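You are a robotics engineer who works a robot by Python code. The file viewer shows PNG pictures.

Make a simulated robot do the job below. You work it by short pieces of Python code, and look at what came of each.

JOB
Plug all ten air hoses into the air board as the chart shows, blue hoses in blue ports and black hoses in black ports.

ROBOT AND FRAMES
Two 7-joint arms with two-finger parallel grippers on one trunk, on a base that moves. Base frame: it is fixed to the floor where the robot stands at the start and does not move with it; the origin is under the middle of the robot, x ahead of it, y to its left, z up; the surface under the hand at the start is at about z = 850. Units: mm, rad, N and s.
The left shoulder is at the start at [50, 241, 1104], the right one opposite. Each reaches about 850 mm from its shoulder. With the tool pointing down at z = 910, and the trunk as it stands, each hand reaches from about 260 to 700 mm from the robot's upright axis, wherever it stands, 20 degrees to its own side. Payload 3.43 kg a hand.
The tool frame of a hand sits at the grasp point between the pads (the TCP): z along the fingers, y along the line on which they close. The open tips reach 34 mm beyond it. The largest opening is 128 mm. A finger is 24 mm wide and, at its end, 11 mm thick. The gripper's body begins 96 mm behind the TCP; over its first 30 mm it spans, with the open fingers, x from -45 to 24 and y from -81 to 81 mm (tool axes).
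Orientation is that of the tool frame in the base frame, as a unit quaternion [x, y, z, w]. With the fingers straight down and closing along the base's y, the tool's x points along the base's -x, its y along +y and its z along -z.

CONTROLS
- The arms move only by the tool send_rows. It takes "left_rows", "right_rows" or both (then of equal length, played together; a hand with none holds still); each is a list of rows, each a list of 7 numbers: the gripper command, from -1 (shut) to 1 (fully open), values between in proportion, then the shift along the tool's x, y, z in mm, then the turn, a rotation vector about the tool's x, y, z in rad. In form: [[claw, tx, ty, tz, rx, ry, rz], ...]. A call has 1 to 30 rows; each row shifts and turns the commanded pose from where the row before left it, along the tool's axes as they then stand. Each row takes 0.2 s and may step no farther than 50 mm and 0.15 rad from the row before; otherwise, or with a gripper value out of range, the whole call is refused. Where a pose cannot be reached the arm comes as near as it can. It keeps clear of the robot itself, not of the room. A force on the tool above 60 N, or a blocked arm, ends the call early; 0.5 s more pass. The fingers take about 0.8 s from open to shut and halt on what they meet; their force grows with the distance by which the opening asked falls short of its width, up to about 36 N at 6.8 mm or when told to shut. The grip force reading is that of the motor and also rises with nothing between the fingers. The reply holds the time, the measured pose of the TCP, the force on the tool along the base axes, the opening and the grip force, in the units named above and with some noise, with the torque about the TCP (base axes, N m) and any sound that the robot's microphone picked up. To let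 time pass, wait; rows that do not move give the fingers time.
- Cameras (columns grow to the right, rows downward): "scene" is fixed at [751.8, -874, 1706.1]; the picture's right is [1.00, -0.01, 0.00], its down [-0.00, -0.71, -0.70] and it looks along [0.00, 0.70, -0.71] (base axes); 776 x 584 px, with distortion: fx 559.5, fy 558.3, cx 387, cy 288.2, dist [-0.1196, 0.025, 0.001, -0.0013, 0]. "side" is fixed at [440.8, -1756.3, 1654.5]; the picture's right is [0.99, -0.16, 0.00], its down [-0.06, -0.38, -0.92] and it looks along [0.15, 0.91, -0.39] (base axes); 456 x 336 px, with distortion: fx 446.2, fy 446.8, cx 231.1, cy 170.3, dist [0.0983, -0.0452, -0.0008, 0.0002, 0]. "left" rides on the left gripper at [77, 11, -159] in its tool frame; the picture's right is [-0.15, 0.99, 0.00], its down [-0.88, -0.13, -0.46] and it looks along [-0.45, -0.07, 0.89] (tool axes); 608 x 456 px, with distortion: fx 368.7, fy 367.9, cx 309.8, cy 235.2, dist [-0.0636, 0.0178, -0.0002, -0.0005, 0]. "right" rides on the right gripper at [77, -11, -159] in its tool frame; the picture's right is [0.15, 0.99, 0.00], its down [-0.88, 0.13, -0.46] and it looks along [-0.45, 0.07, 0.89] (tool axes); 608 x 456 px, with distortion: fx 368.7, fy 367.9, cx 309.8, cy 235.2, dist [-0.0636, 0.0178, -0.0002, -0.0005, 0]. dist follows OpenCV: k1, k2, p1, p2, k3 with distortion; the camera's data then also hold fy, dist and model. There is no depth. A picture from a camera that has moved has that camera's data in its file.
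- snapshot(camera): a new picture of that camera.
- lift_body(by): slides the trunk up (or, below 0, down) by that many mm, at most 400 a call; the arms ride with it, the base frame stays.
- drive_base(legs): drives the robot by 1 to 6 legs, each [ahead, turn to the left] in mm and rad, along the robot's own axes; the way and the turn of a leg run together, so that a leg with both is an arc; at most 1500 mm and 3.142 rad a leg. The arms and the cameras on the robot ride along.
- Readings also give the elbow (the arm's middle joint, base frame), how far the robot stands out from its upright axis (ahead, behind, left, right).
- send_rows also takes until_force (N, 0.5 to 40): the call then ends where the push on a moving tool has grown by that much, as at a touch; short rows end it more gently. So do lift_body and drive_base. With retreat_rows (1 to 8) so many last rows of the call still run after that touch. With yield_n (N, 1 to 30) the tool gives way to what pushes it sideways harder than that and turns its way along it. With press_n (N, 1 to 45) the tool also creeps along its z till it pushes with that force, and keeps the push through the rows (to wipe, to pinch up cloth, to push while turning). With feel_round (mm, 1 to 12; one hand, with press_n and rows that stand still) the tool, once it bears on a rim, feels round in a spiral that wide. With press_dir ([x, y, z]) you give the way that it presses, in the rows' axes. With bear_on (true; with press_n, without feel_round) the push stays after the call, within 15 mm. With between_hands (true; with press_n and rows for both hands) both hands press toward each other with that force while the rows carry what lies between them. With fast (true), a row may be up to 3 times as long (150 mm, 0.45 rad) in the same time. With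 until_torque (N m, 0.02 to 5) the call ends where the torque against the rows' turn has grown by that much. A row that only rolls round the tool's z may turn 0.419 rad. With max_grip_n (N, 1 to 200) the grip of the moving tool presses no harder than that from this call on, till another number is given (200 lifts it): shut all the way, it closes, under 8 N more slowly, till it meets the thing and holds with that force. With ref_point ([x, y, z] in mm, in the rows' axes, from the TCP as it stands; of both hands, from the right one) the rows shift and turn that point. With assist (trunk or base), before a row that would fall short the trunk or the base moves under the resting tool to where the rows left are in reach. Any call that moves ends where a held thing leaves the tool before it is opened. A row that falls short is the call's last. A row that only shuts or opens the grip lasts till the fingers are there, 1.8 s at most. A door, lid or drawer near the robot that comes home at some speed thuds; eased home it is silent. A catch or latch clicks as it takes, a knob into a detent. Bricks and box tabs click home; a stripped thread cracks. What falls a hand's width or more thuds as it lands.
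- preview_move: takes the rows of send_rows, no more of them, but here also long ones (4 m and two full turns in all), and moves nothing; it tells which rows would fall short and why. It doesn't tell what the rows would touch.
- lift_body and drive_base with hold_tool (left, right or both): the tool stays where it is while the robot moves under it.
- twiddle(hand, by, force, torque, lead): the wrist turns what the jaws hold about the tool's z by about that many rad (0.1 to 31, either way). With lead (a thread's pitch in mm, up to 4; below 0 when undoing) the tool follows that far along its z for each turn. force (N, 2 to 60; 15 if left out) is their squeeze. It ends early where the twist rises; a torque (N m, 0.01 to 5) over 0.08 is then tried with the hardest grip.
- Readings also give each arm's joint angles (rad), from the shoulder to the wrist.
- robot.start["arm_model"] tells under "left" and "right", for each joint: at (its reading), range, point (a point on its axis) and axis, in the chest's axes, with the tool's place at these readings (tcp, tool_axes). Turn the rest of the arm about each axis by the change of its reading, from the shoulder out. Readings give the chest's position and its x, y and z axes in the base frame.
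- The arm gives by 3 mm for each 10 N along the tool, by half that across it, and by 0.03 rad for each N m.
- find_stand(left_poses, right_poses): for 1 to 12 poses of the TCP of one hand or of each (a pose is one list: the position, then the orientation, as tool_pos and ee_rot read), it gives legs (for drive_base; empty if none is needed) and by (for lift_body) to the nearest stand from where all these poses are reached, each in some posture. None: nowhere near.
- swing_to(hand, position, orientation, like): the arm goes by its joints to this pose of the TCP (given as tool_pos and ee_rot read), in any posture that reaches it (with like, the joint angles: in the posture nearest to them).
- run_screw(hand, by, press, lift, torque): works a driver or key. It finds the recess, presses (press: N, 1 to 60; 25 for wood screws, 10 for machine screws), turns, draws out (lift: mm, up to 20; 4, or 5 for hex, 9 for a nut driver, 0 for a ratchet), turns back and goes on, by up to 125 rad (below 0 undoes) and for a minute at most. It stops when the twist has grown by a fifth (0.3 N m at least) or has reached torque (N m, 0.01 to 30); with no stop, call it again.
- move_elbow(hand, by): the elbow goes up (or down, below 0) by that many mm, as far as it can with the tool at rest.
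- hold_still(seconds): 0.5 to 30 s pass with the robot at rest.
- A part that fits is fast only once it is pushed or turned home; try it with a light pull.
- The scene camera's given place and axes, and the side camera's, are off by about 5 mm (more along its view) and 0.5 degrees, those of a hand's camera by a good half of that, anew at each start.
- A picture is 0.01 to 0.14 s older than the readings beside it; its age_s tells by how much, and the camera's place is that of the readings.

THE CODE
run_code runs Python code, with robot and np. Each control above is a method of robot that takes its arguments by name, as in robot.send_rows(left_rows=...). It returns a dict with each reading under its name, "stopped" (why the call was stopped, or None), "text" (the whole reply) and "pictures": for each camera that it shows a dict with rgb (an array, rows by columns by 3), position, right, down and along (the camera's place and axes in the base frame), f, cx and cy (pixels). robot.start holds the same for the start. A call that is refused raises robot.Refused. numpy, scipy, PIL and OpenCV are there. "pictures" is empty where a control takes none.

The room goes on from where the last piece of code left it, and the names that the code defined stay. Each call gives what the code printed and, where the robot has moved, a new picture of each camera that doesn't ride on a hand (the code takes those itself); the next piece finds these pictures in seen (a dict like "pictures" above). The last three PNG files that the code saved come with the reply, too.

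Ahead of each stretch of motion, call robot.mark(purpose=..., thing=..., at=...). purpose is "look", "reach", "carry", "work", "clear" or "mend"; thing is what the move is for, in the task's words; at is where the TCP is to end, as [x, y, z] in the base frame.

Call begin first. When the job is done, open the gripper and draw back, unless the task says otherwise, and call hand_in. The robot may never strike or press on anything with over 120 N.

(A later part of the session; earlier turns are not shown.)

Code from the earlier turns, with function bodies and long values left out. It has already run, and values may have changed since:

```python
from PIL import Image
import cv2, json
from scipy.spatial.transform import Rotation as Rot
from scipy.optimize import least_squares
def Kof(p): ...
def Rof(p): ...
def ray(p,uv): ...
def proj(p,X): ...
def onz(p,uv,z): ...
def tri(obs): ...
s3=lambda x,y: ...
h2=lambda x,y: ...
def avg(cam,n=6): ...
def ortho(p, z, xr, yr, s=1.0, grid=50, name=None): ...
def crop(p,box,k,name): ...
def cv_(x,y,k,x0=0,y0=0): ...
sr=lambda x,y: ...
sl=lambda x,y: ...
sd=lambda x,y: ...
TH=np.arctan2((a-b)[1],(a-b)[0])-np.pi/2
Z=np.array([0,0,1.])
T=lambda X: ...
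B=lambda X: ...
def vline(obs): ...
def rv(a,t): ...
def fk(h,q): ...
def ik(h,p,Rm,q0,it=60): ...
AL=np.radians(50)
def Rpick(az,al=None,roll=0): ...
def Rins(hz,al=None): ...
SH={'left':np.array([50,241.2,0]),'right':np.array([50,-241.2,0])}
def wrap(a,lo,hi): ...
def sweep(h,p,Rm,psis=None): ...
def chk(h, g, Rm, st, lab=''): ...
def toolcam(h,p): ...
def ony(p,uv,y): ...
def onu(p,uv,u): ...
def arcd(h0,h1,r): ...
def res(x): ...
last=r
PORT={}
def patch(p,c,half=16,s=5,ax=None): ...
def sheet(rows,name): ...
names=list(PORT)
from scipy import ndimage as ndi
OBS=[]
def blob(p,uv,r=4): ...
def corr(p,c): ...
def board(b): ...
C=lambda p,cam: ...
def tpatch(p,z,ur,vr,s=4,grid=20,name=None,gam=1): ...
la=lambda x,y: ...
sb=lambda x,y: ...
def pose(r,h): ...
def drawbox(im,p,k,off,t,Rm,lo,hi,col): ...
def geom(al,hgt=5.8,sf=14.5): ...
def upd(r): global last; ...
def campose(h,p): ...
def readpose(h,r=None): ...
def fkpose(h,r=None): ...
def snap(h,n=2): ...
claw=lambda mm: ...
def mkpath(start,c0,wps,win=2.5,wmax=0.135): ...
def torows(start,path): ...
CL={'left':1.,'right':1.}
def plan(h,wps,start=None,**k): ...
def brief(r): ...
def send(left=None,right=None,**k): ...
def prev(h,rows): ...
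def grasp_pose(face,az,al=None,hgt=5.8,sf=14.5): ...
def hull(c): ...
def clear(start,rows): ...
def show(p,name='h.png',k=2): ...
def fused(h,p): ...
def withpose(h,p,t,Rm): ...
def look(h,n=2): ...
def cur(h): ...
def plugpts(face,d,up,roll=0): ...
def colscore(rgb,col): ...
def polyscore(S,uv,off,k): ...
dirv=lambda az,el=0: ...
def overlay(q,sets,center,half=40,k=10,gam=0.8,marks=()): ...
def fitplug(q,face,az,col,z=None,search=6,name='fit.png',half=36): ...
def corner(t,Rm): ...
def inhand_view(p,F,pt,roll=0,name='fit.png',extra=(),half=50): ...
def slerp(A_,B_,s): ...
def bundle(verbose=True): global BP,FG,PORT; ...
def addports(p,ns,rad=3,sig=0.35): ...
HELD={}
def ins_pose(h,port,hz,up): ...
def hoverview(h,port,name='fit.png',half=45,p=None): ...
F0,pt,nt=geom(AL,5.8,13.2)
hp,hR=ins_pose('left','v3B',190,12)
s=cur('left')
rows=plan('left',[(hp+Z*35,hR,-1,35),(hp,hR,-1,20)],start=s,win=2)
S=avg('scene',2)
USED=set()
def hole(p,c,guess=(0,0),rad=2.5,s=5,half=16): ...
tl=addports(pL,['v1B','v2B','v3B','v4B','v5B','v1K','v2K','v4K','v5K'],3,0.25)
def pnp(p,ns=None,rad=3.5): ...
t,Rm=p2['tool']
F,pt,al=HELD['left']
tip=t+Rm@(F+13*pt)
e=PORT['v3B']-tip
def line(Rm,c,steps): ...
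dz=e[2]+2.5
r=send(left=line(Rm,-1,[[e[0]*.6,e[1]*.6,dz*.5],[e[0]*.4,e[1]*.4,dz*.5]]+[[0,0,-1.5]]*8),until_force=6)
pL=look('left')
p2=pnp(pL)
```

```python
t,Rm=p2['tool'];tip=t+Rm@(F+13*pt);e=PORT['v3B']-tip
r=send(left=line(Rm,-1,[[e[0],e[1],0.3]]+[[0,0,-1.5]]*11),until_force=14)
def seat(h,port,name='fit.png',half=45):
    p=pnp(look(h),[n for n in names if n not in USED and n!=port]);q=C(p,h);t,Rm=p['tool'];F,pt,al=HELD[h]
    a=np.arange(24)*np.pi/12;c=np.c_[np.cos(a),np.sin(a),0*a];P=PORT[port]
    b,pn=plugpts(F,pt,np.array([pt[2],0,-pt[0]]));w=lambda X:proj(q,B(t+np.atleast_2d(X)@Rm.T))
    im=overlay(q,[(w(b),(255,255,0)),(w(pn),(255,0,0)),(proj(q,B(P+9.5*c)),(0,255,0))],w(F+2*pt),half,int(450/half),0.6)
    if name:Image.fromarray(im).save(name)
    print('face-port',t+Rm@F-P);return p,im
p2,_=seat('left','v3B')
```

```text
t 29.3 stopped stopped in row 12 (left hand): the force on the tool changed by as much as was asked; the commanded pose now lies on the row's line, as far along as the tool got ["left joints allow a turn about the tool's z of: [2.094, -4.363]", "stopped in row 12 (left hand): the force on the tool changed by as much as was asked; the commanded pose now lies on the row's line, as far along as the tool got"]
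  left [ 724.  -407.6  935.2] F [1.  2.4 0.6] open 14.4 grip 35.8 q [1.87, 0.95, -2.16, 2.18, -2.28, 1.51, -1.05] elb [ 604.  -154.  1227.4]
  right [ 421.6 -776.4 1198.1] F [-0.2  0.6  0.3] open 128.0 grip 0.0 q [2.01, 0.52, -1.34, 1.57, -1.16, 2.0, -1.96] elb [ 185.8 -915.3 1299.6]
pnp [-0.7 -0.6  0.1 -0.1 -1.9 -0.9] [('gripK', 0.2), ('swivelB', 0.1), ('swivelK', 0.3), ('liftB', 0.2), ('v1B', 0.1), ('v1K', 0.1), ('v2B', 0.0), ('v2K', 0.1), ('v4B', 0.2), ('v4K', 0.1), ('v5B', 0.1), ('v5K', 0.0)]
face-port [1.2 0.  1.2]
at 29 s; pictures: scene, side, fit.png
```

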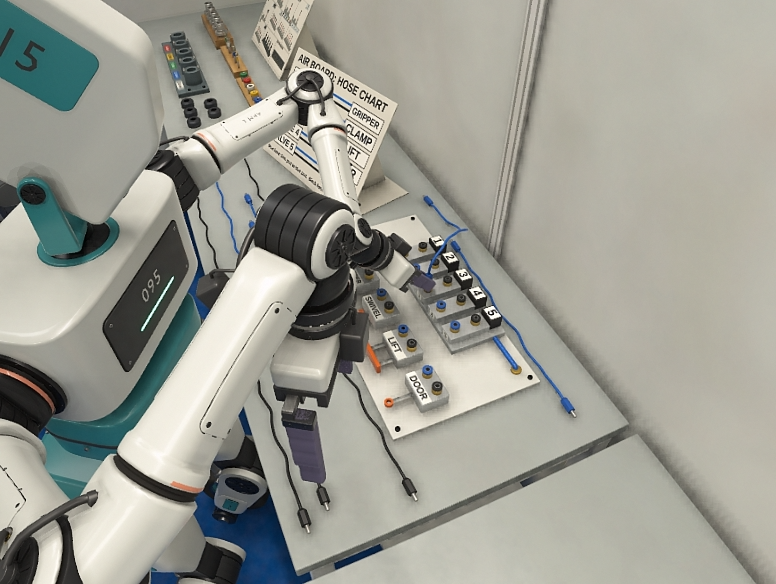

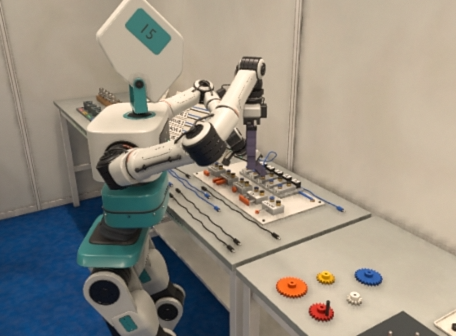

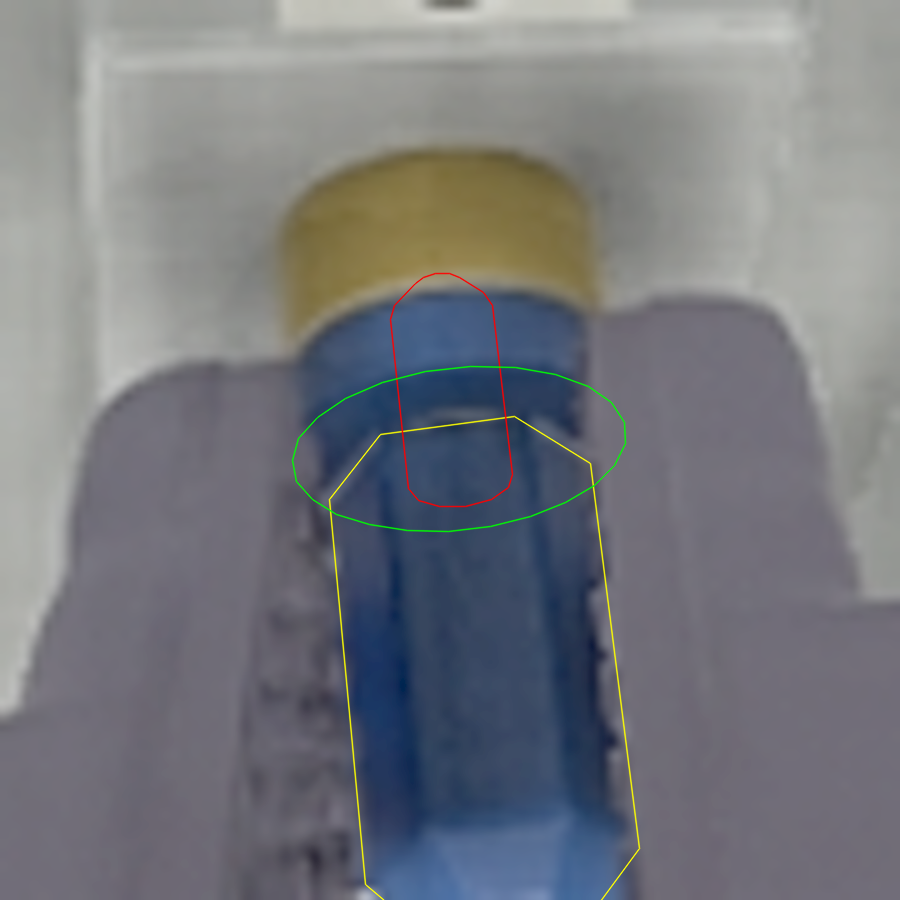

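```python
t,Rm=p2['tool']
r=send(left=line(Rm,-1,[[0,0,-1.5]]*7),until_force=24)
p2,_=seat('left','v3B');print([k for k in r if not k.startswith(('left_','right_'))])
```

```text
t 30.9 stopped None ["left joints allow a turn about the tool's z of: [2.094, -4.363]", 'heard: snap']
  left [ 723.5 -407.   933. ] F [ 1.6  3.8 13. ] open 14.4 grip 36.0 q [1.86, 0.94, -2.17, 2.18, -2.3, 1.51, -1.04] elb [ 604.2 -160.7 1224. ]
  right [ 420.7 -774.9 1198. ] F [-0.1 -0.5 -0.1] open 128.0 grip 0.2 q [2.01, 0.52, -1.34, 1.57, -1.16, 2.0, -1.96] elb [ 185.8 -915.3 1299.6]
pnp [-0.8  0.  -0.8 -0.6 -0.4 -1.1] [('gripK', 0.1), ('swivelB', 0.1), ('swivelK', 0.3), ('liftB', 0.2), ('v1B', 0.1), ('v1K', 0.2), ('v2B', 0.0), ('v2K', 0.1), ('v4B', 0.1), ('v4K', 0.2), ('v5B', 0.1), ('v5K', 0.1)]
face-port [ 1.2 -0.1 -1. ]
['stopped', 'text', 'time', "left joints allow a turn about the tool's z of", 'trunk travel left (down, up)', 'robot x, y, heading', 'stands out', 'chest position', 'chest axes', 'heard', 'pictures']
at 31 s; pictures: scene, side, fit.png
```

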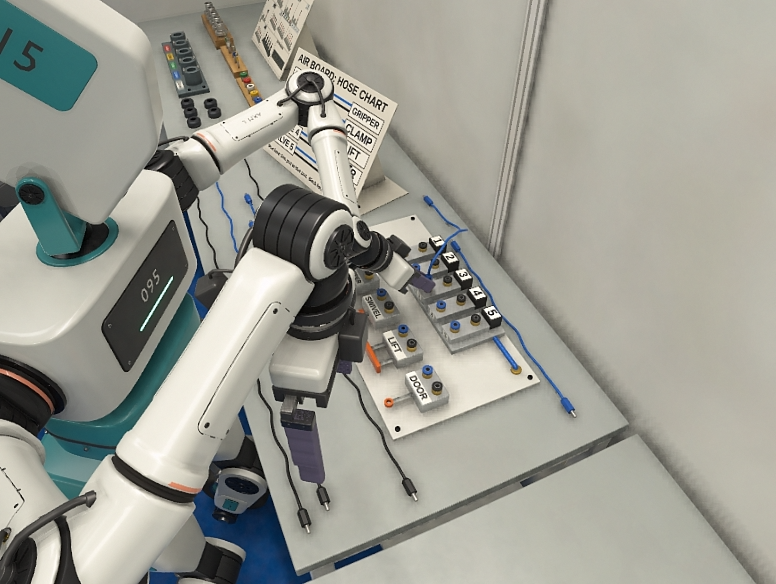

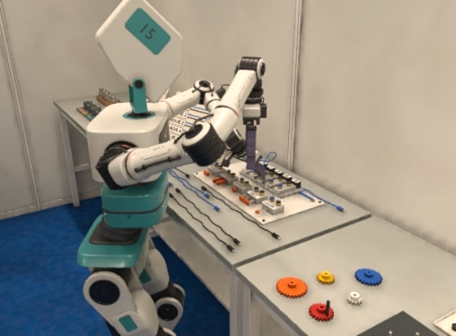

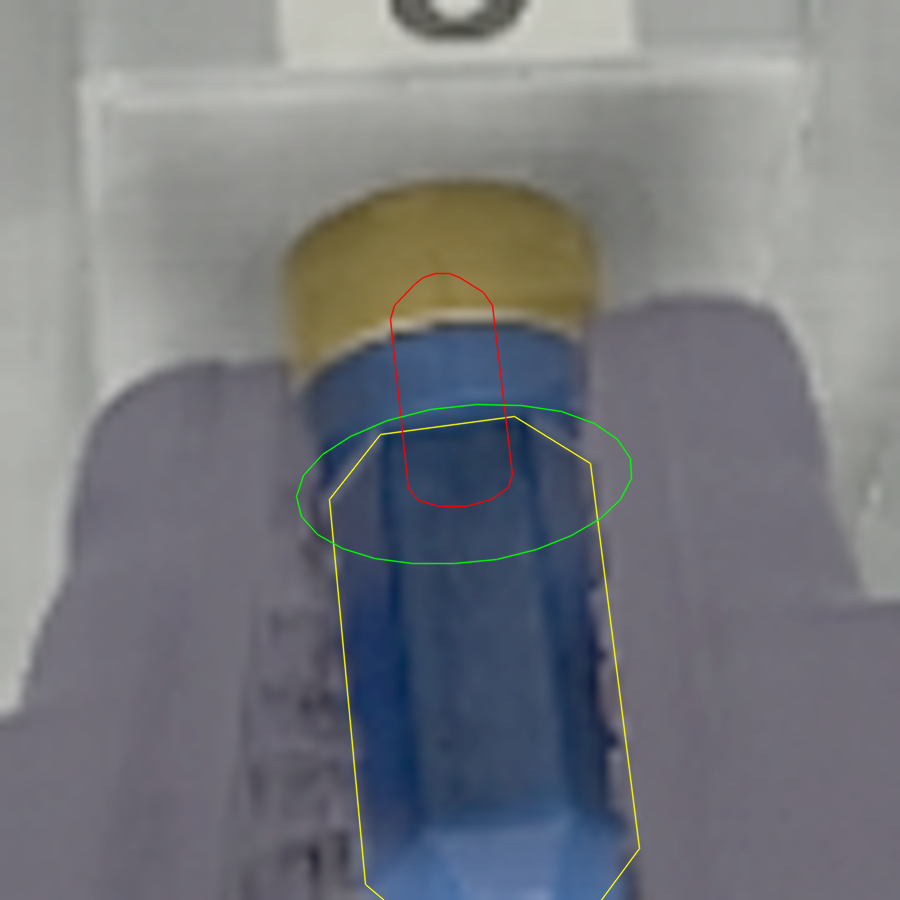

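```python
r=send(left=line(Rm,-1,[[0,0,4.5],[0,0,4],[0,0,3],[0,0,0],[0,0,0]]))
p2,_=seat('left','v3B')
S=avg('scene',3);Sc=C(S,'scene');q=C(p2,'left');show(p2)
tpatch(Sc,856.5,(840,960),(-200,-40),6,10,'t.png');
```

```text
t 32.0 stopped None ["left joints allow a turn about the tool's z of: [2.094, -4.363]"]
  left [ 724.1 -407.1  932.4] F [ 6.   0.  -6.1] open 14.4 grip 36.4 q [1.87, 0.96, -2.16, 2.18, -2.27, 1.5, -1.07] elb [ 604.8 -154.5 1226.9]
  right [ 422.2 -775.4 1198.9] F [ 0.7 -0.3 -0.2] open 128.0 grip 0.1 q [2.01, 0.52, -1.34, 1.57, -1.16, 2.0, -1.96] elb [ 185.8 -915.3 1299.6]
pnp [-0.4  0.1 -0.3 -0.4 -0.9 -0.8] [('gripK', 0.1), ('swivelB', 0.1), ('swivelK', 0.3), ('liftB', 0.2), ('v1B', 0.1), ('v1K', 0.1), ('v2B', 0.0), ('v2K', 0.1), ('v4B', 0.1), ('v4K', 0.1), ('v5B', 0.2), ('v5K', 0.1)]
face-port [ 1.3 -0.  -1. ]
at 32 s; pictures: scene, side, fit.png, h.png, t.png
```

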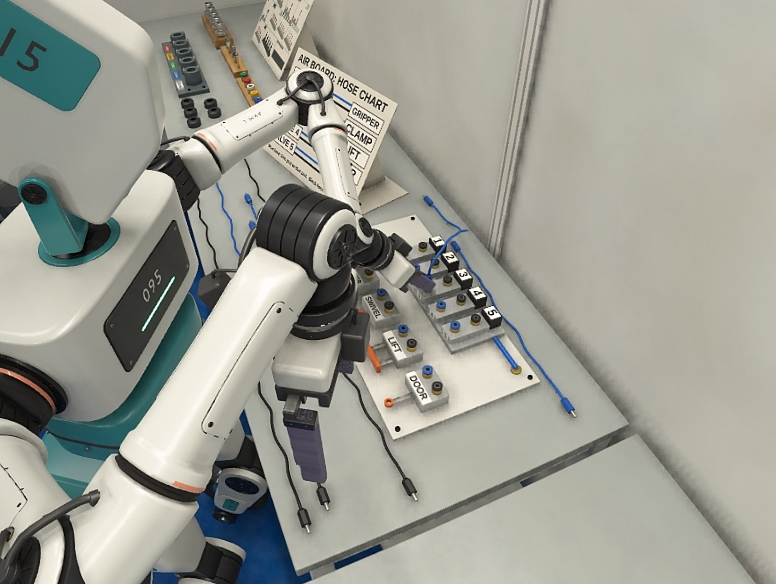

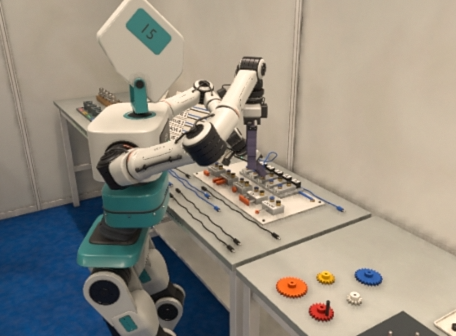

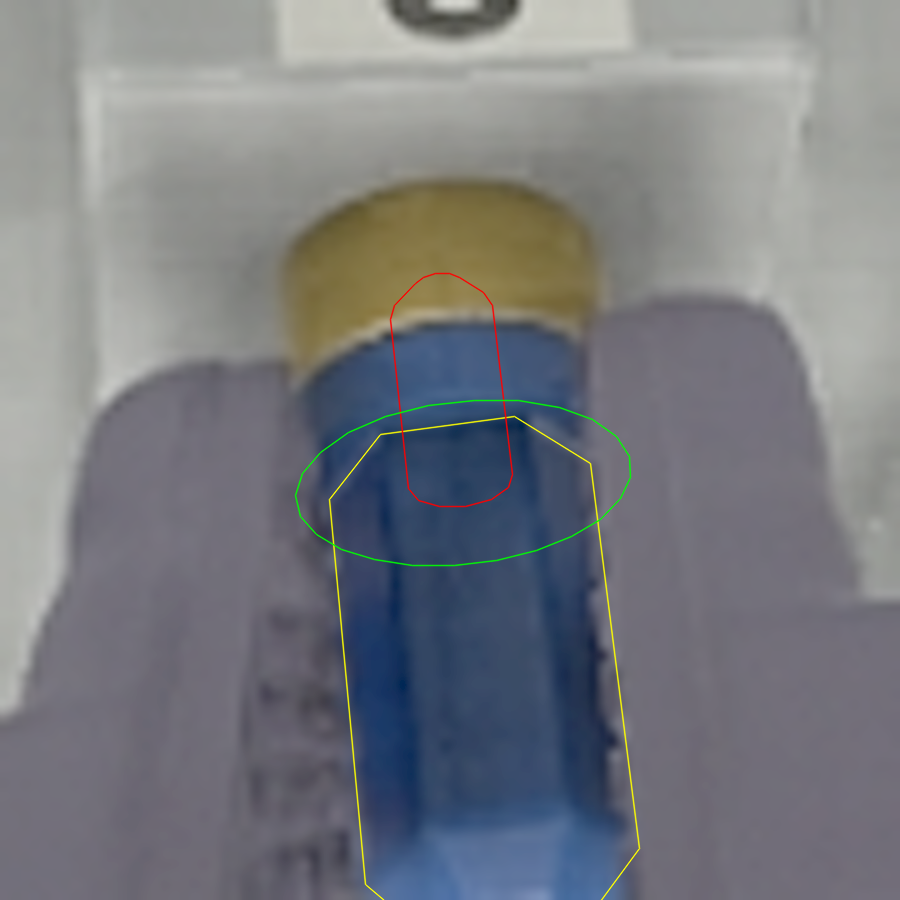

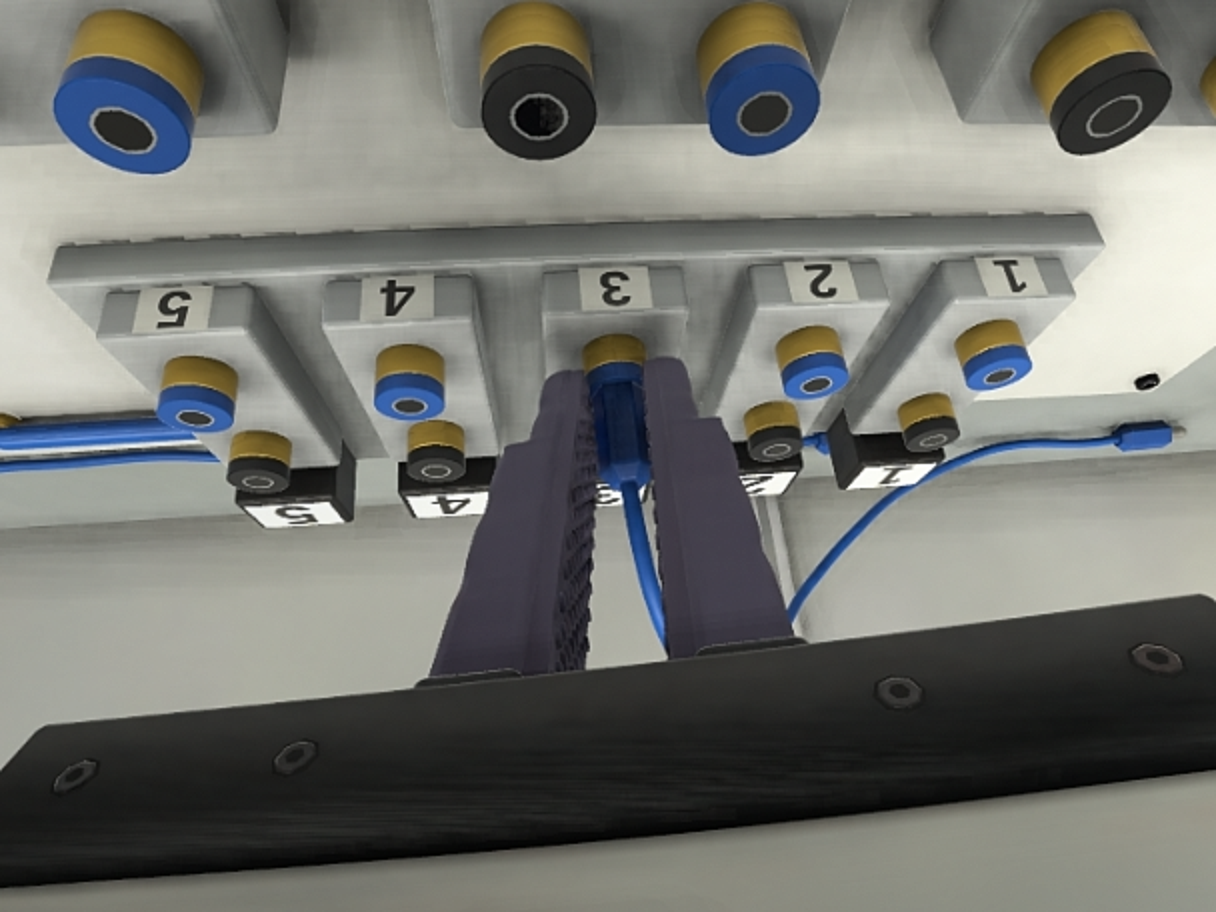

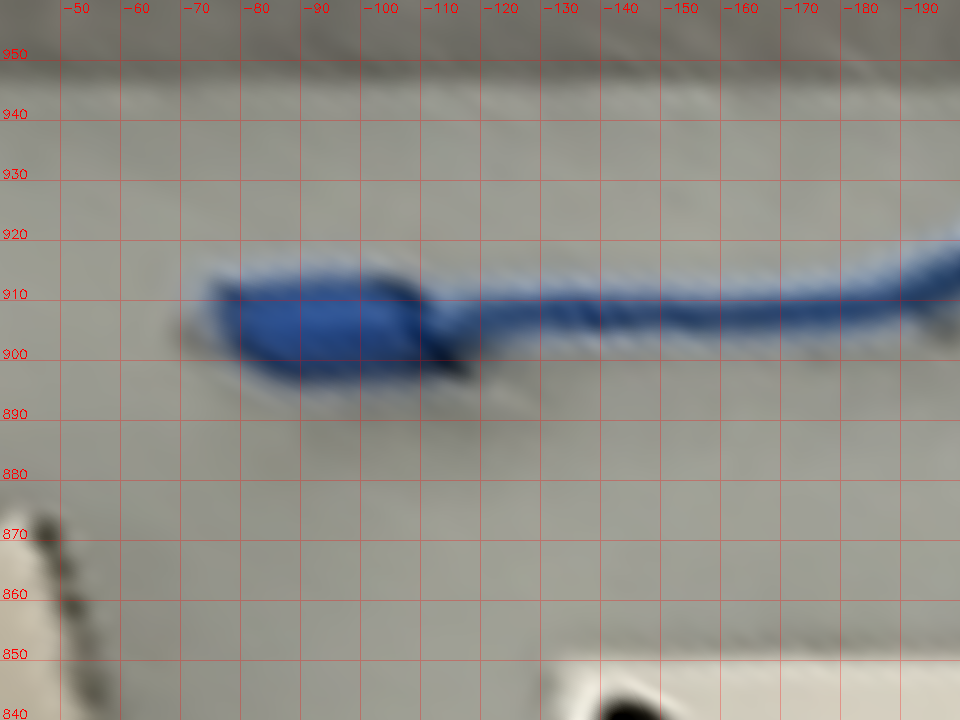

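```python
USED.add('v3B');ZP=856.3
def stand():
    x,y,a=last['robot x, y, heading'];c=T(last['chest position']);ax=np.array(last['chest axes'])[0]
    return (c[0],c[1],np.arctan2(ax[1],ax[0])-TH,c[2])
def post(h,p,Rm,st=None,psis=range(0,181,20),lab=''):
    st=st or stand();Rb=rv(Z,st[2]);o0=np.array([st[0],st[1],st[3]]);o=sweep(h,Rb.T@(p-o0),Rb.T@Rm,np.radians(list(psis)))
    print(lab,h,'d %.0f'%np.linalg.norm(Rb.T@(p-236*Rm[:,2]-o0)-SH[h]))
    for a in o:
        if a[2][5]>0:print('   psi',a[0],'m %.2f'%a[1],np.round(a[2],2).tolist(),'elb',Rb@a[3]+o0)
print(stand())
al=np.radians(45)
for az in (78,):
    gp,gR=grasp_pose([905,-82,ZP],az,al);post('left',gp,gR,lab='B5l')
    gp,gR=grasp_pose([884,-266,ZP],az,al);post('left',gp,gR,lab='B4l')
HELD['left']=(*geom(al)[:2],al)
for hz in (180,210,240):post('left',*ins_pose('left','liftB',hz,0),lab='lift%d'%hz,psis=range(60,181,20))
```

```text
(np.float64(144.15030666753074), np.float64(-435.0877717054995), np.float64(-0.5711093634261143), np.float64(1179.2))
B5l left d 563
   psi 0 m 0.39 [0.8, 0.41, 0.37, 0.93, 2.37, 1.62, 1.27] elb [ 568.2 -266.3  997.1]
   psi 20 m 0.17 [0.77, 0.56, 0.07, 0.93, 2.69, 1.71, 1.4] elb [ 571.  -225.5 1004.1]
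   psi 80 m 0.28 [1.06, 0.95, -1.09, 0.93, -2.58, 1.68, 1.87] elb [ 594.2 -149.4 1093.1]
   psi 100 m 0.43 [1.33, 0.99, -1.63, 0.93, -2.26, 1.58, 1.99] elb [ 603.7 -149.7 1133.5]
   psi 120 m 0.41 [1.59, 0.94, -2.15, 0.93, -1.96, 1.44, 2.07] elb [ 612.2 -164.1 1171.4]
B4l left d 578
   psi 0 m 0.20 [0.94, 0.17, 0.12, 0.8, 2.34, 1.81, 1.55] elb [ 563.7 -352.8 1015.9]
   psi 20 m 0.12 [0.95, 0.3, -0.2, 0.8, 2.69, 1.89, 1.66] elb [ 577.1 -321.3 1021.7]
   psi 60 m 0.01 [1.1, 0.53, -0.91, 0.8, -2.85, 1.91, 1.95] elb [ 604.9 -275.7 1064.6]
   psi 80 m 0.16 [1.24, 0.58, -1.31, 0.8, -2.49, 1.85, 2.08] elb [ 615.9 -267.2 1096.4]
   psi 100 m 0.26 [1.4, 0.59, -1.72, 0.8, -2.15, 1.75, 2.17] elb [ 623.2 -270.  1130.3]
   psi 120 m 0.39 [1.55, 0.55, -2.12, 0.8, -1.82, 1.62, 2.23] elb [ 625.8 -283.7 1162.1]
   psi 140 m 0.06 [1.66, 0.46, -2.5, 0.8, -1.5, 1.48, 2.24] elb [ 623.5 -306.7 1188.1]
lift180 left d 278
   psi 100 m 0.17 [1.63, 0.66, -1.9, 2.33, -2.34, 1.83, -0.89] elb [ 627.  -251.3 1188.9]
   psi 120 m 0.18 [1.97, 0.5, -2.24, 2.33, -2.19, 1.58, -0.68] elb [ 610.8 -286.6 1275.1]
   psi 140 m 0.09 [2.21, 0.28, -2.48, 2.33, -2.08, 1.31, -0.51] elb [ 568.4 -333.4 1345.3]
lift210 left d 373
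   psi 120 m 0.27 [1.89, 0.3, -2.13, 1.96, -1.8, 1.74, -0.44] elb [ 600.7 -352.6 1263.3]
   psi 140 m 0.18 [2.11, 0.12, -2.38, 1.96, -1.61, 1.45, -0.4] elb [ 557.9 -387.7 1326.7]
lift240 left d 468
   psi 120 m 0.15 [1.81, 0.19, -2.11, 1.53, -1.52, 1.86, -0.29] elb [ 592.5 -387.4 1242.1]
   psi 140 m 0.18 [2.0, 0.04, -2.39, 1.53, -1.27, 1.62, -0.34] elb [ 558.8 -416.4 1293.8]
at 32 s; pictures: none, as the robot has not moved
```

```python
def tochest(p,Rm,st=None):
    st=st or stand();Rb=rv(Z,st[2]);return Rb.T@(p-np.array([st[0],st[1],st[3]])),Rb.T@Rm
def fromq(h,q,st=None):
    st=st or stand();Rb=rv(Z,st[2]);x,Rr,_,_=fk(h,q);return Rb@x+np.array([st[0],st[1],st[3]]),Rb@Rr
def bestq(h,p,Rm,st=None,psi=110):
    o=[a for a in sweep(h,*tochest(p,Rm,st),np.radians(np.arange(30,160,5))) if a[2][5]>0]
    if not o:return None
    return max(o,key=lambda a:min(a[1],.4)-abs(a[0]-psi)*.004)[2]
def jwps(h,A_,B_,c,v=45,n=8,bump=0,st=None,c0=None):
    qa=bestq(h,*A_,st);qb=bestq(h,*B_,st);print('q',np.round(qa,2).tolist(),'->',np.round(qb,2).tolist());out=[]
    ea=A_[0]-fromq(h,qa,st)[0];eb=B_[0]-fromq(h,qb,st)[0]
    for i in range(1,n):
        s=i/n;p,Rm=fromq(h,qa+(qb-qa)*s,st);out.append((p+ea*(1-s)+eb*s+Z*bump*np.sin(np.pi*s),Rm,c if c0 is None else c0+(c-c0)*s,v))
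    return out+[(B_[0],B_[1],c,v)]
def trace(start,rows,every=3):
    p,Rm=start
    for i,w in enumerate(rows):
        p=p+Rm@w[1:4];Rm=Rm@Rot.from_rotvec(w[4:]).as_matrix()
        if i%every==every-1:print('  ',i+1,'tip',p+34*Rm[:,2],'wrist',p-236*Rm[:,2])
al=np.radians(45);az=79
gp,gR=grasp_pose(np.array([905,-82-15.5,ZP])+15.5*dirv(az),az,al,6.3);pre=gp-gR[:,2]*15+Z*30
s=cur('left');A_=(s[0]-s[1][:,2]*55+Z*55,s[1]);B_=(pre+[-25,-10,130],gR)
CL['left']=claw(32)
wps=[(s[0]-s[1][:,2]*25,s[1],claw(32),25),(A_[0],A_[1],claw(32),40)]+jwps('left',A_,B_,claw(32),bump=70)+[(pre,gR,claw(32),35)]
rows=plan('left',wps,start=s,win=2,wmax=.145);print(len(rows));clear(s,rows);trace(s,rows);prev('left',rows);
```

```text
q [2.19, 0.92, -2.14, 2.29, -1.96, 1.61, -1.09] -> [2.06, 1.01, -2.25, 1.18, -1.95, 1.78, 1.98]
38
max u 951 min z 890.6 chart 29
   3 tip [ 721.2 -408.2  961.4] wrist [ 550.  -437.7 1168. ]
   6 tip [ 730.6 -399.1 1019.8] wrist [ 560.2 -441.5 1224.9]
   9 tip [ 761.3 -379.5 1043.5] wrist [ 595.8 -442.4 1247.4]
   12 tip [ 789.4 -355.8 1063.5] wrist [ 631.7 -438.9 1266.3]
   15 tip [ 814.4 -328.1 1077.9] wrist [ 667.1 -430.9 1279.4]
   18 tip [ 835.9 -296.6 1085.3] wrist [ 701.5 -418.5 1285.3]
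   21 tip [ 853.4 -262.3 1085.2] wrist [ 734.3 -401.8 1283.4]
   24 tip [ 866.6 -226.1 1078.5] wrist [ 765.2 -381.2 1274.8]
   27 tip [ 875.5 -188.4 1066.1] wrist [ 793.8 -356.8 1260.7]
   30 tip [ 879.9 -149.1 1049. ] wrist [ 819.9 -328.5 1241.7]
   33 tip [ 881.1 -112.2 1024.6] wrist [ 842.1 -299.2 1215.5]
   36 tip [ 898.4 -101.2  932.4] wrist [ 861.9 -288.6 1123.4]
30 rows: every row is in reach
at 32 s; pictures: scene, side
```

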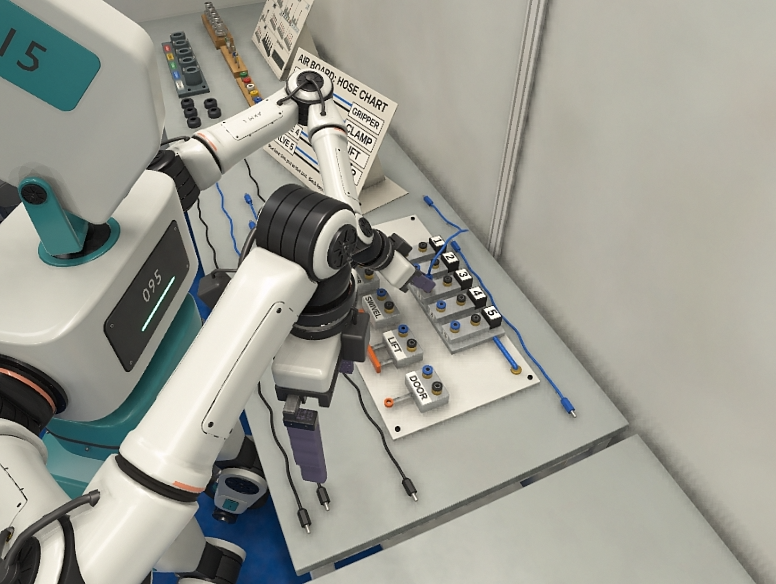

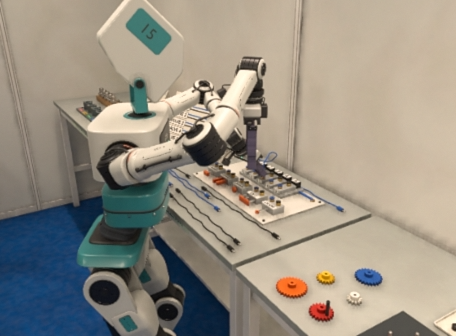

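```python
def release(h,mm=30,down=2.0):
    t,Rm=readpose(h);robot.mark(purpose='clear',thing='air hose',at=B(t-Rm[:,2]*55+Z*40).tolist())
    return send(**{h:[[claw(mm),0,0,0,0,0,0]]})
release('left',32)
s=cur('left');A_=(s[0]-s[1][:,2]*45+Z*35,s[1]);B_=(pre+[-15,-35,110],slerp(gR,Rpick(az-12,al),1))
wps=[(A_[0],A_[1],claw(32),40)]+jwps('left',A_,B_,claw(32),bump=85)
rows=plan('left',wps,start=s,win=1.6,wmax=.147);print(len(rows));clear(s,rows);prev('left',rows)
robot.mark(purpose='reach',thing='free end of the blue air hose',at=B(gp).tolist())
r=send(left=rows)
pL=look('left');show(pL);S=avg('scene',2);crop(S,(300,100,570,400),4,'s.png')
```

```text
t 33.6 stopped None ["left joints allow a turn about the tool's z of: [2.094, -4.363]"]
  left [ 724.  -407.2  932.4] F [-0.5 -0.3 -0.1] open 32.5 grip 0.1 q [1.87, 0.96, -2.16, 2.18, -2.27, 1.49, -1.07] elb [ 604.8 -154.5 1226.9]
  right [ 421.4 -775.9 1199.5] F [ 0.2  0.1 -0.6] open 128.0 grip 0.0 q [2.01, 0.52, -1.34, 1.57, -1.16, 2.0, -1.96] elb [ 185.8 -915.3 1299.6]
q [2.11, 0.92, -2.17, 2.28, -2.05, 1.57, -1.06] -> [2.05, 1.04, -2.25, 1.31, -2.0, 1.67, 1.94]
31
max u 923 min z 911.3 chart 55
30 rows: every row is in reach
t 40.6 stopped None ["left joints allow a turn about the tool's z of: [4.887, -1.222]"]
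  left [ 884.1 -156.7 1036.8] F [-0.7  0.6 -0.9] open 32.5 grip 0.1 q [1.74, 1.12, -1.74, 1.33, -2.25, 1.83, 1.84] elb [ 591.3 -112.9 1201. ]
  right [ 421.4 -775.8 1199.4] F [-0.1 -0.1 -0.2] open 128.0 grip 0.1 q [2.01, 0.52, -1.34, 1.57, -1.16, 2.0, -1.96] elb [ 191.8 -916.2 1303. ]
at 41 s; pictures: scene, side, h.png, s.png
```

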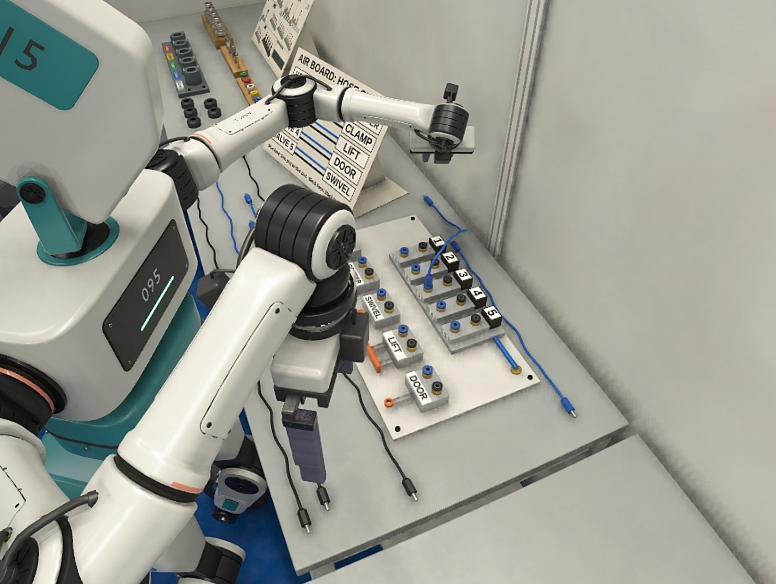

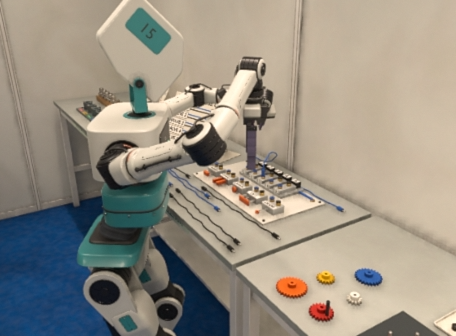

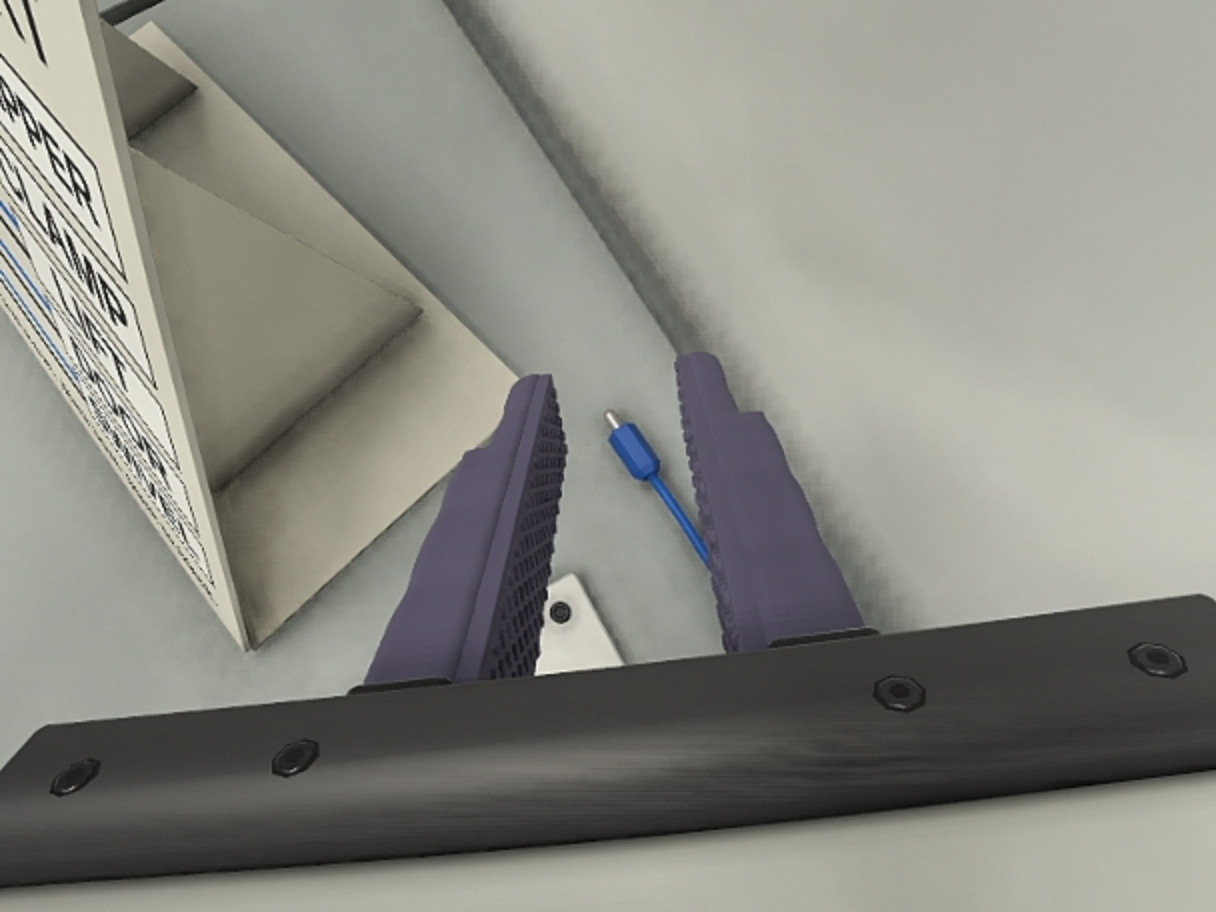

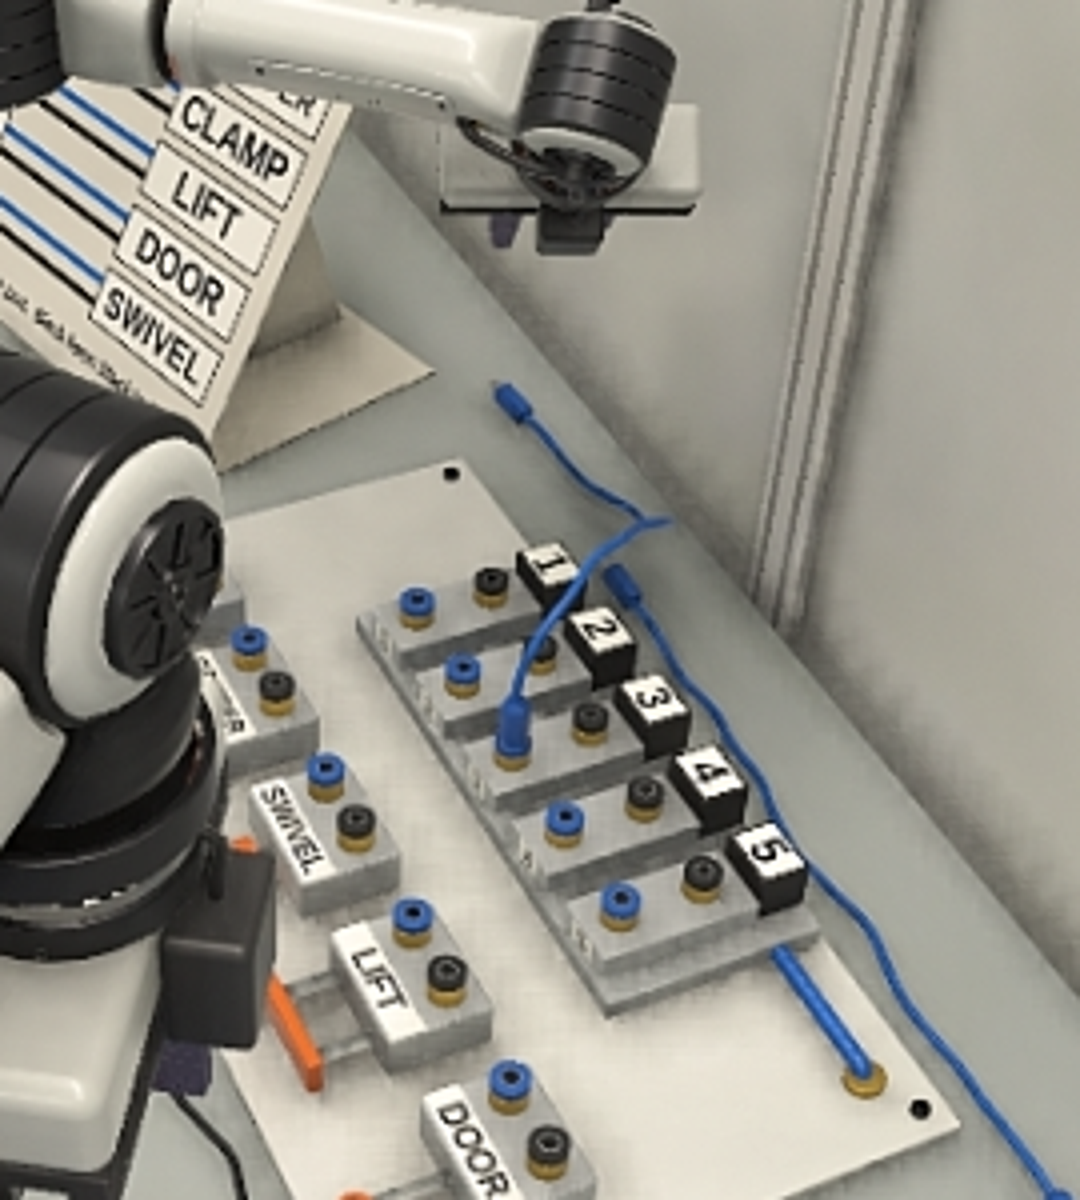

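```python
RH=7.9
F,a2=fitplug(C(pL,'left'),(905,-82),91,'B',name=None)
def gpose(F,a2,az,al,sf=14.2):
    cen=np.array([F[0],F[1],F[2]])-15*dirv(a2);return grasp_pose(cen+15*dirv(az),az,al,6.2,sf)
az=a2-12;gp,gR=gpose(F,a2,az,al);pre=gp-gR[:,2]*10+Z*18
s=pL['tool'];rows=plan('left',[(pre+Z*30-gR[:,2]*10,gR,claw(32),35),(pre,gR,claw(32),20)],start=s,win=2);clear(s,rows);prev('left',rows)
r=send(left=rows)
pL=look('left');F,a2=fitplug(C(pL,'left'),F,a2,'B');S=avg('scene',2);crop(S,(300,100,570,400),4,'s.png')
```

```text
plug face [905.5 -82.6 856.3] az 92.9 score 277
max u 955 min z 875.2 chart 29
7 rows: every row is in reach
t 42.3 stopped None ["left joints allow a turn about the tool's z of: [5.061, -1.047]"]
  left [ 902.9 -119.9  906.9] F [ 0.3  0.3 -0.1] open 32.5 grip 0.1 q [1.46, 0.93, -1.79, 0.85, -2.14, 1.6, 1.98] elb [ 612.9 -169.9 1152.2]
  right [ 421.4 -775.8 1199.5] F [ 0.5 -0.6  0.2] open 128.0 grip 0.0 q [2.01, 0.52, -1.33, 1.57, -1.16, 2.0, -1.96] elb [ 191.5 -913.5 1301.2]
plug face [905.  -83.3 856.3] az 93.0 score 461
at 42 s; pictures: scene, side, fit.png, s.png
```

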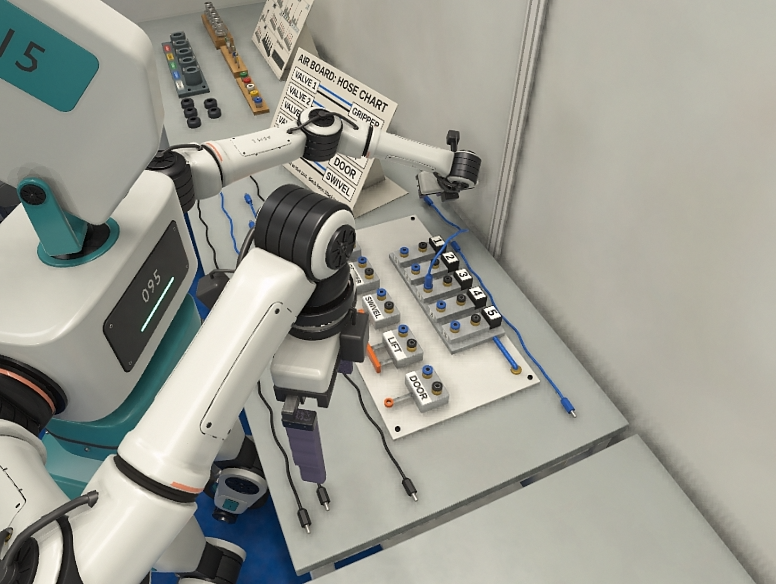

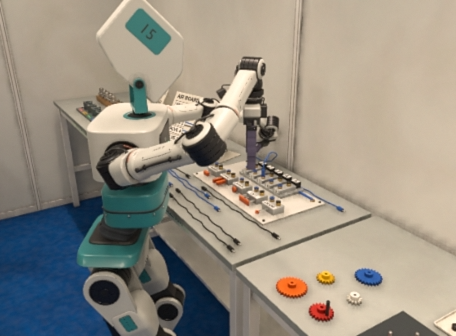

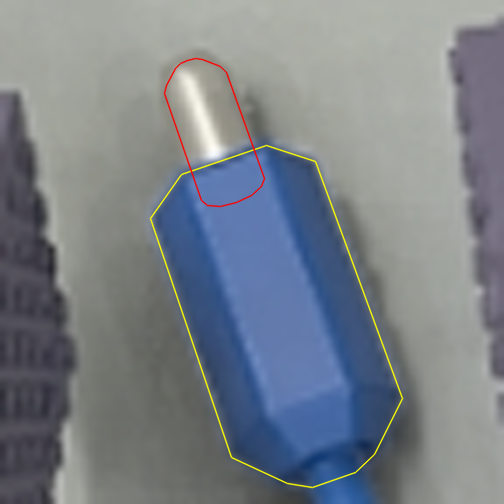

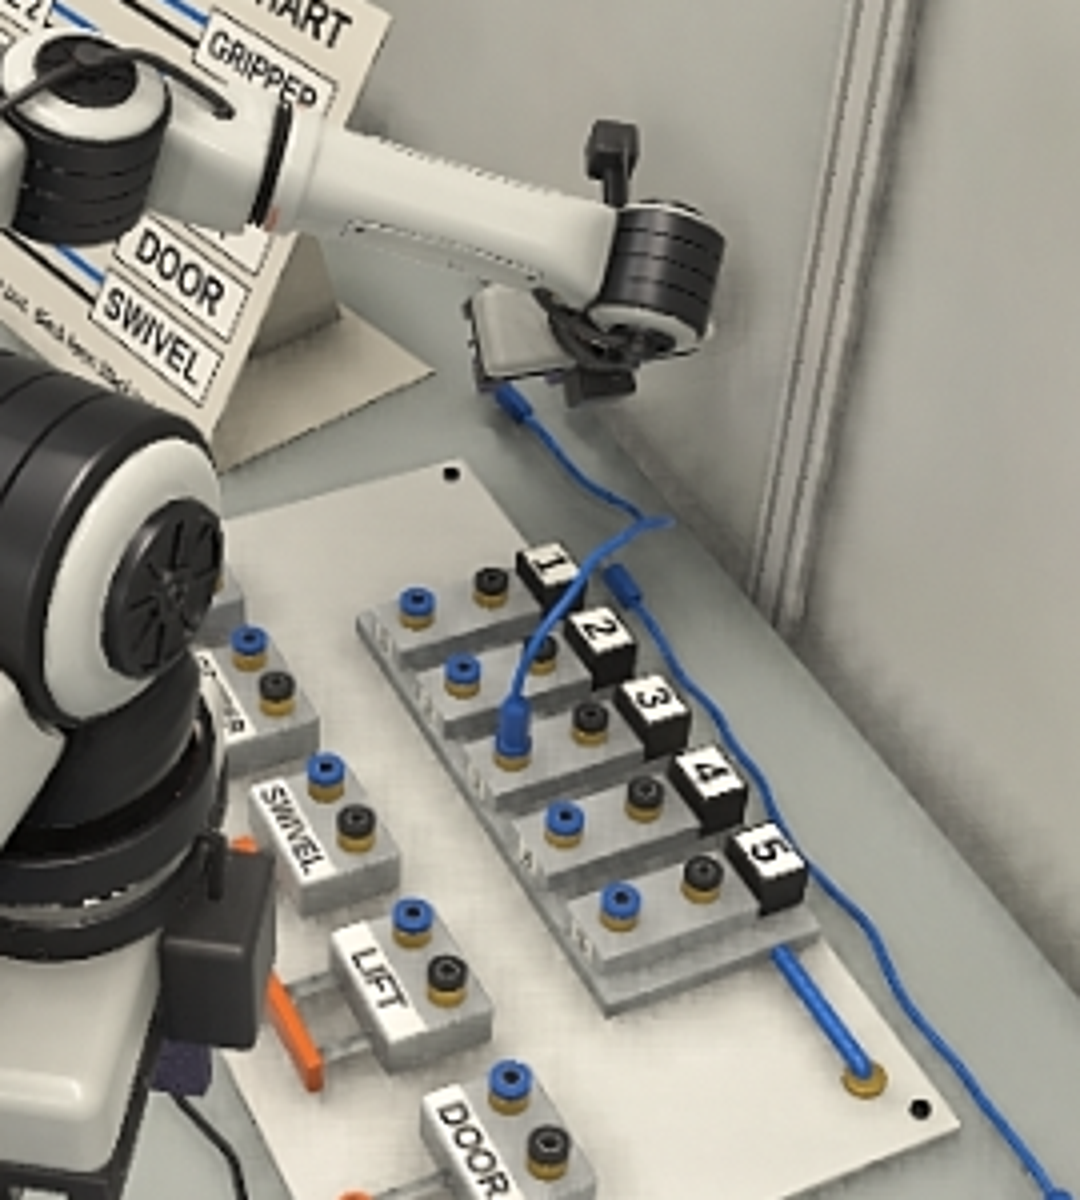

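```python
ZP=856.8
def SF(al):return 13.4*np.tan(np.pi/2-al)+2.4
def gpose(F,a2,az,al):
    k=SF(al)+1;cen=np.array(F,float)-k*dirv(a2);return grasp_pose(cen+k*dirv(az),az,al,7.0,SF(al))
def fitheld(p,col,al,hgt=None,name='fit.png',roll=0,half=45):
    """plug in tool frame: axis height above the finger corner given, fits slide along the axis and sideways"""
    h=p['h'];q=C(p,h);t,Rm=p['tool'];w=lambda X:proj(q,B(t+np.atleast_2d(X)@Rm.T))
    F0,pt,nt=geom(al,hgt,SF(al));k=6;off=np.round(w(F0-10*pt)-50).astype(int)
    sc=colscore(q['rgb'],col)
    S=cv2.resize(sc[off[1]:off[1]+100,off[0]:off[0]+100].astype(np.float32),None,fx=k,fy=k,interpolation=cv2.INTER_LINEAR)
    # front edge of the top flat: profile along the axis
    ss=np.arange(-6,6,.1);g=p['rgb'].astype(np.float32);ch=(g[...,0] if col=='B' else g.mean(2))
    prof=np.array([np.mean(ndi.map_coordinates(ch,w([F0+s_*pt+nt*RH*.866+[0,y,0] for y in (-2.5,-1.2,0,1.2,2.5)])[:,::-1].T,order=1)) for s_ in ss])
    d=ndi.gaussian_filter1d(prof,4,order=1);ds=ss[np.argmax(d)]
    F=F0+ds*pt;HELD[h]=(F+[0,YOFF[h],0],pt,al);print('held: hgt %.1f slide %.1f edge %.1f'%(hgt,ds,d.max()))
    return inhand_view(p,HELD[h][0],pt,roll,name,half=half)
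YOFF={'left':-.2,'right':0}
def grab(h,p,F,a2,az,al,col,op=32):
    gp,gR=gpose(F,a2,az,al);s=p['tool']
    rows=plan(h,[(gp+Z*7,gR,claw(op),14),(gp,gR,claw(op),7)],start=s,win=1.3);clear(s,rows)
    r=send(**{h:rows+[[-1,0,0,0,0,0,0]]})
    p=look(h);c=corner(*p['tool']);print('corner',c)
    fitheld(p,col,al,float(np.clip(7.0+.6*(F[2]-c[2]-7.0),5,7.6)));return p
F[2]=ZP
pL=grab('left',pL,F,a2,az,al,'B')
```

```text
max u 956 min z 849.8 chart 25
t 44.1 stopped None ["left joints allow a turn about the tool's z of: [5.061, -1.047]"]
  left [ 902.3 -113.5  883.9] F [-0.2 -0.  -0.1] open 14.4 grip 35.9 q [1.42, 0.93, -1.8, 0.85, -2.15, 1.54, 2.01] elb [ 609.3 -164.6 1143.3]
  right [ 421.3 -775.8 1199.4] F [ 0.1 -0.3  0.3] open 128.0 grip 0.0 q [2.01, 0.52, -1.34, 1.57, -1.16, 2.0, -1.96] elb [ 191.5 -913.5 1301.2]
corner [905.1 -98.4 851.5]
held: hgt 6.0 slide -1.2 edge 6.3
at 44 s; pictures: scene, side, fit.png
```

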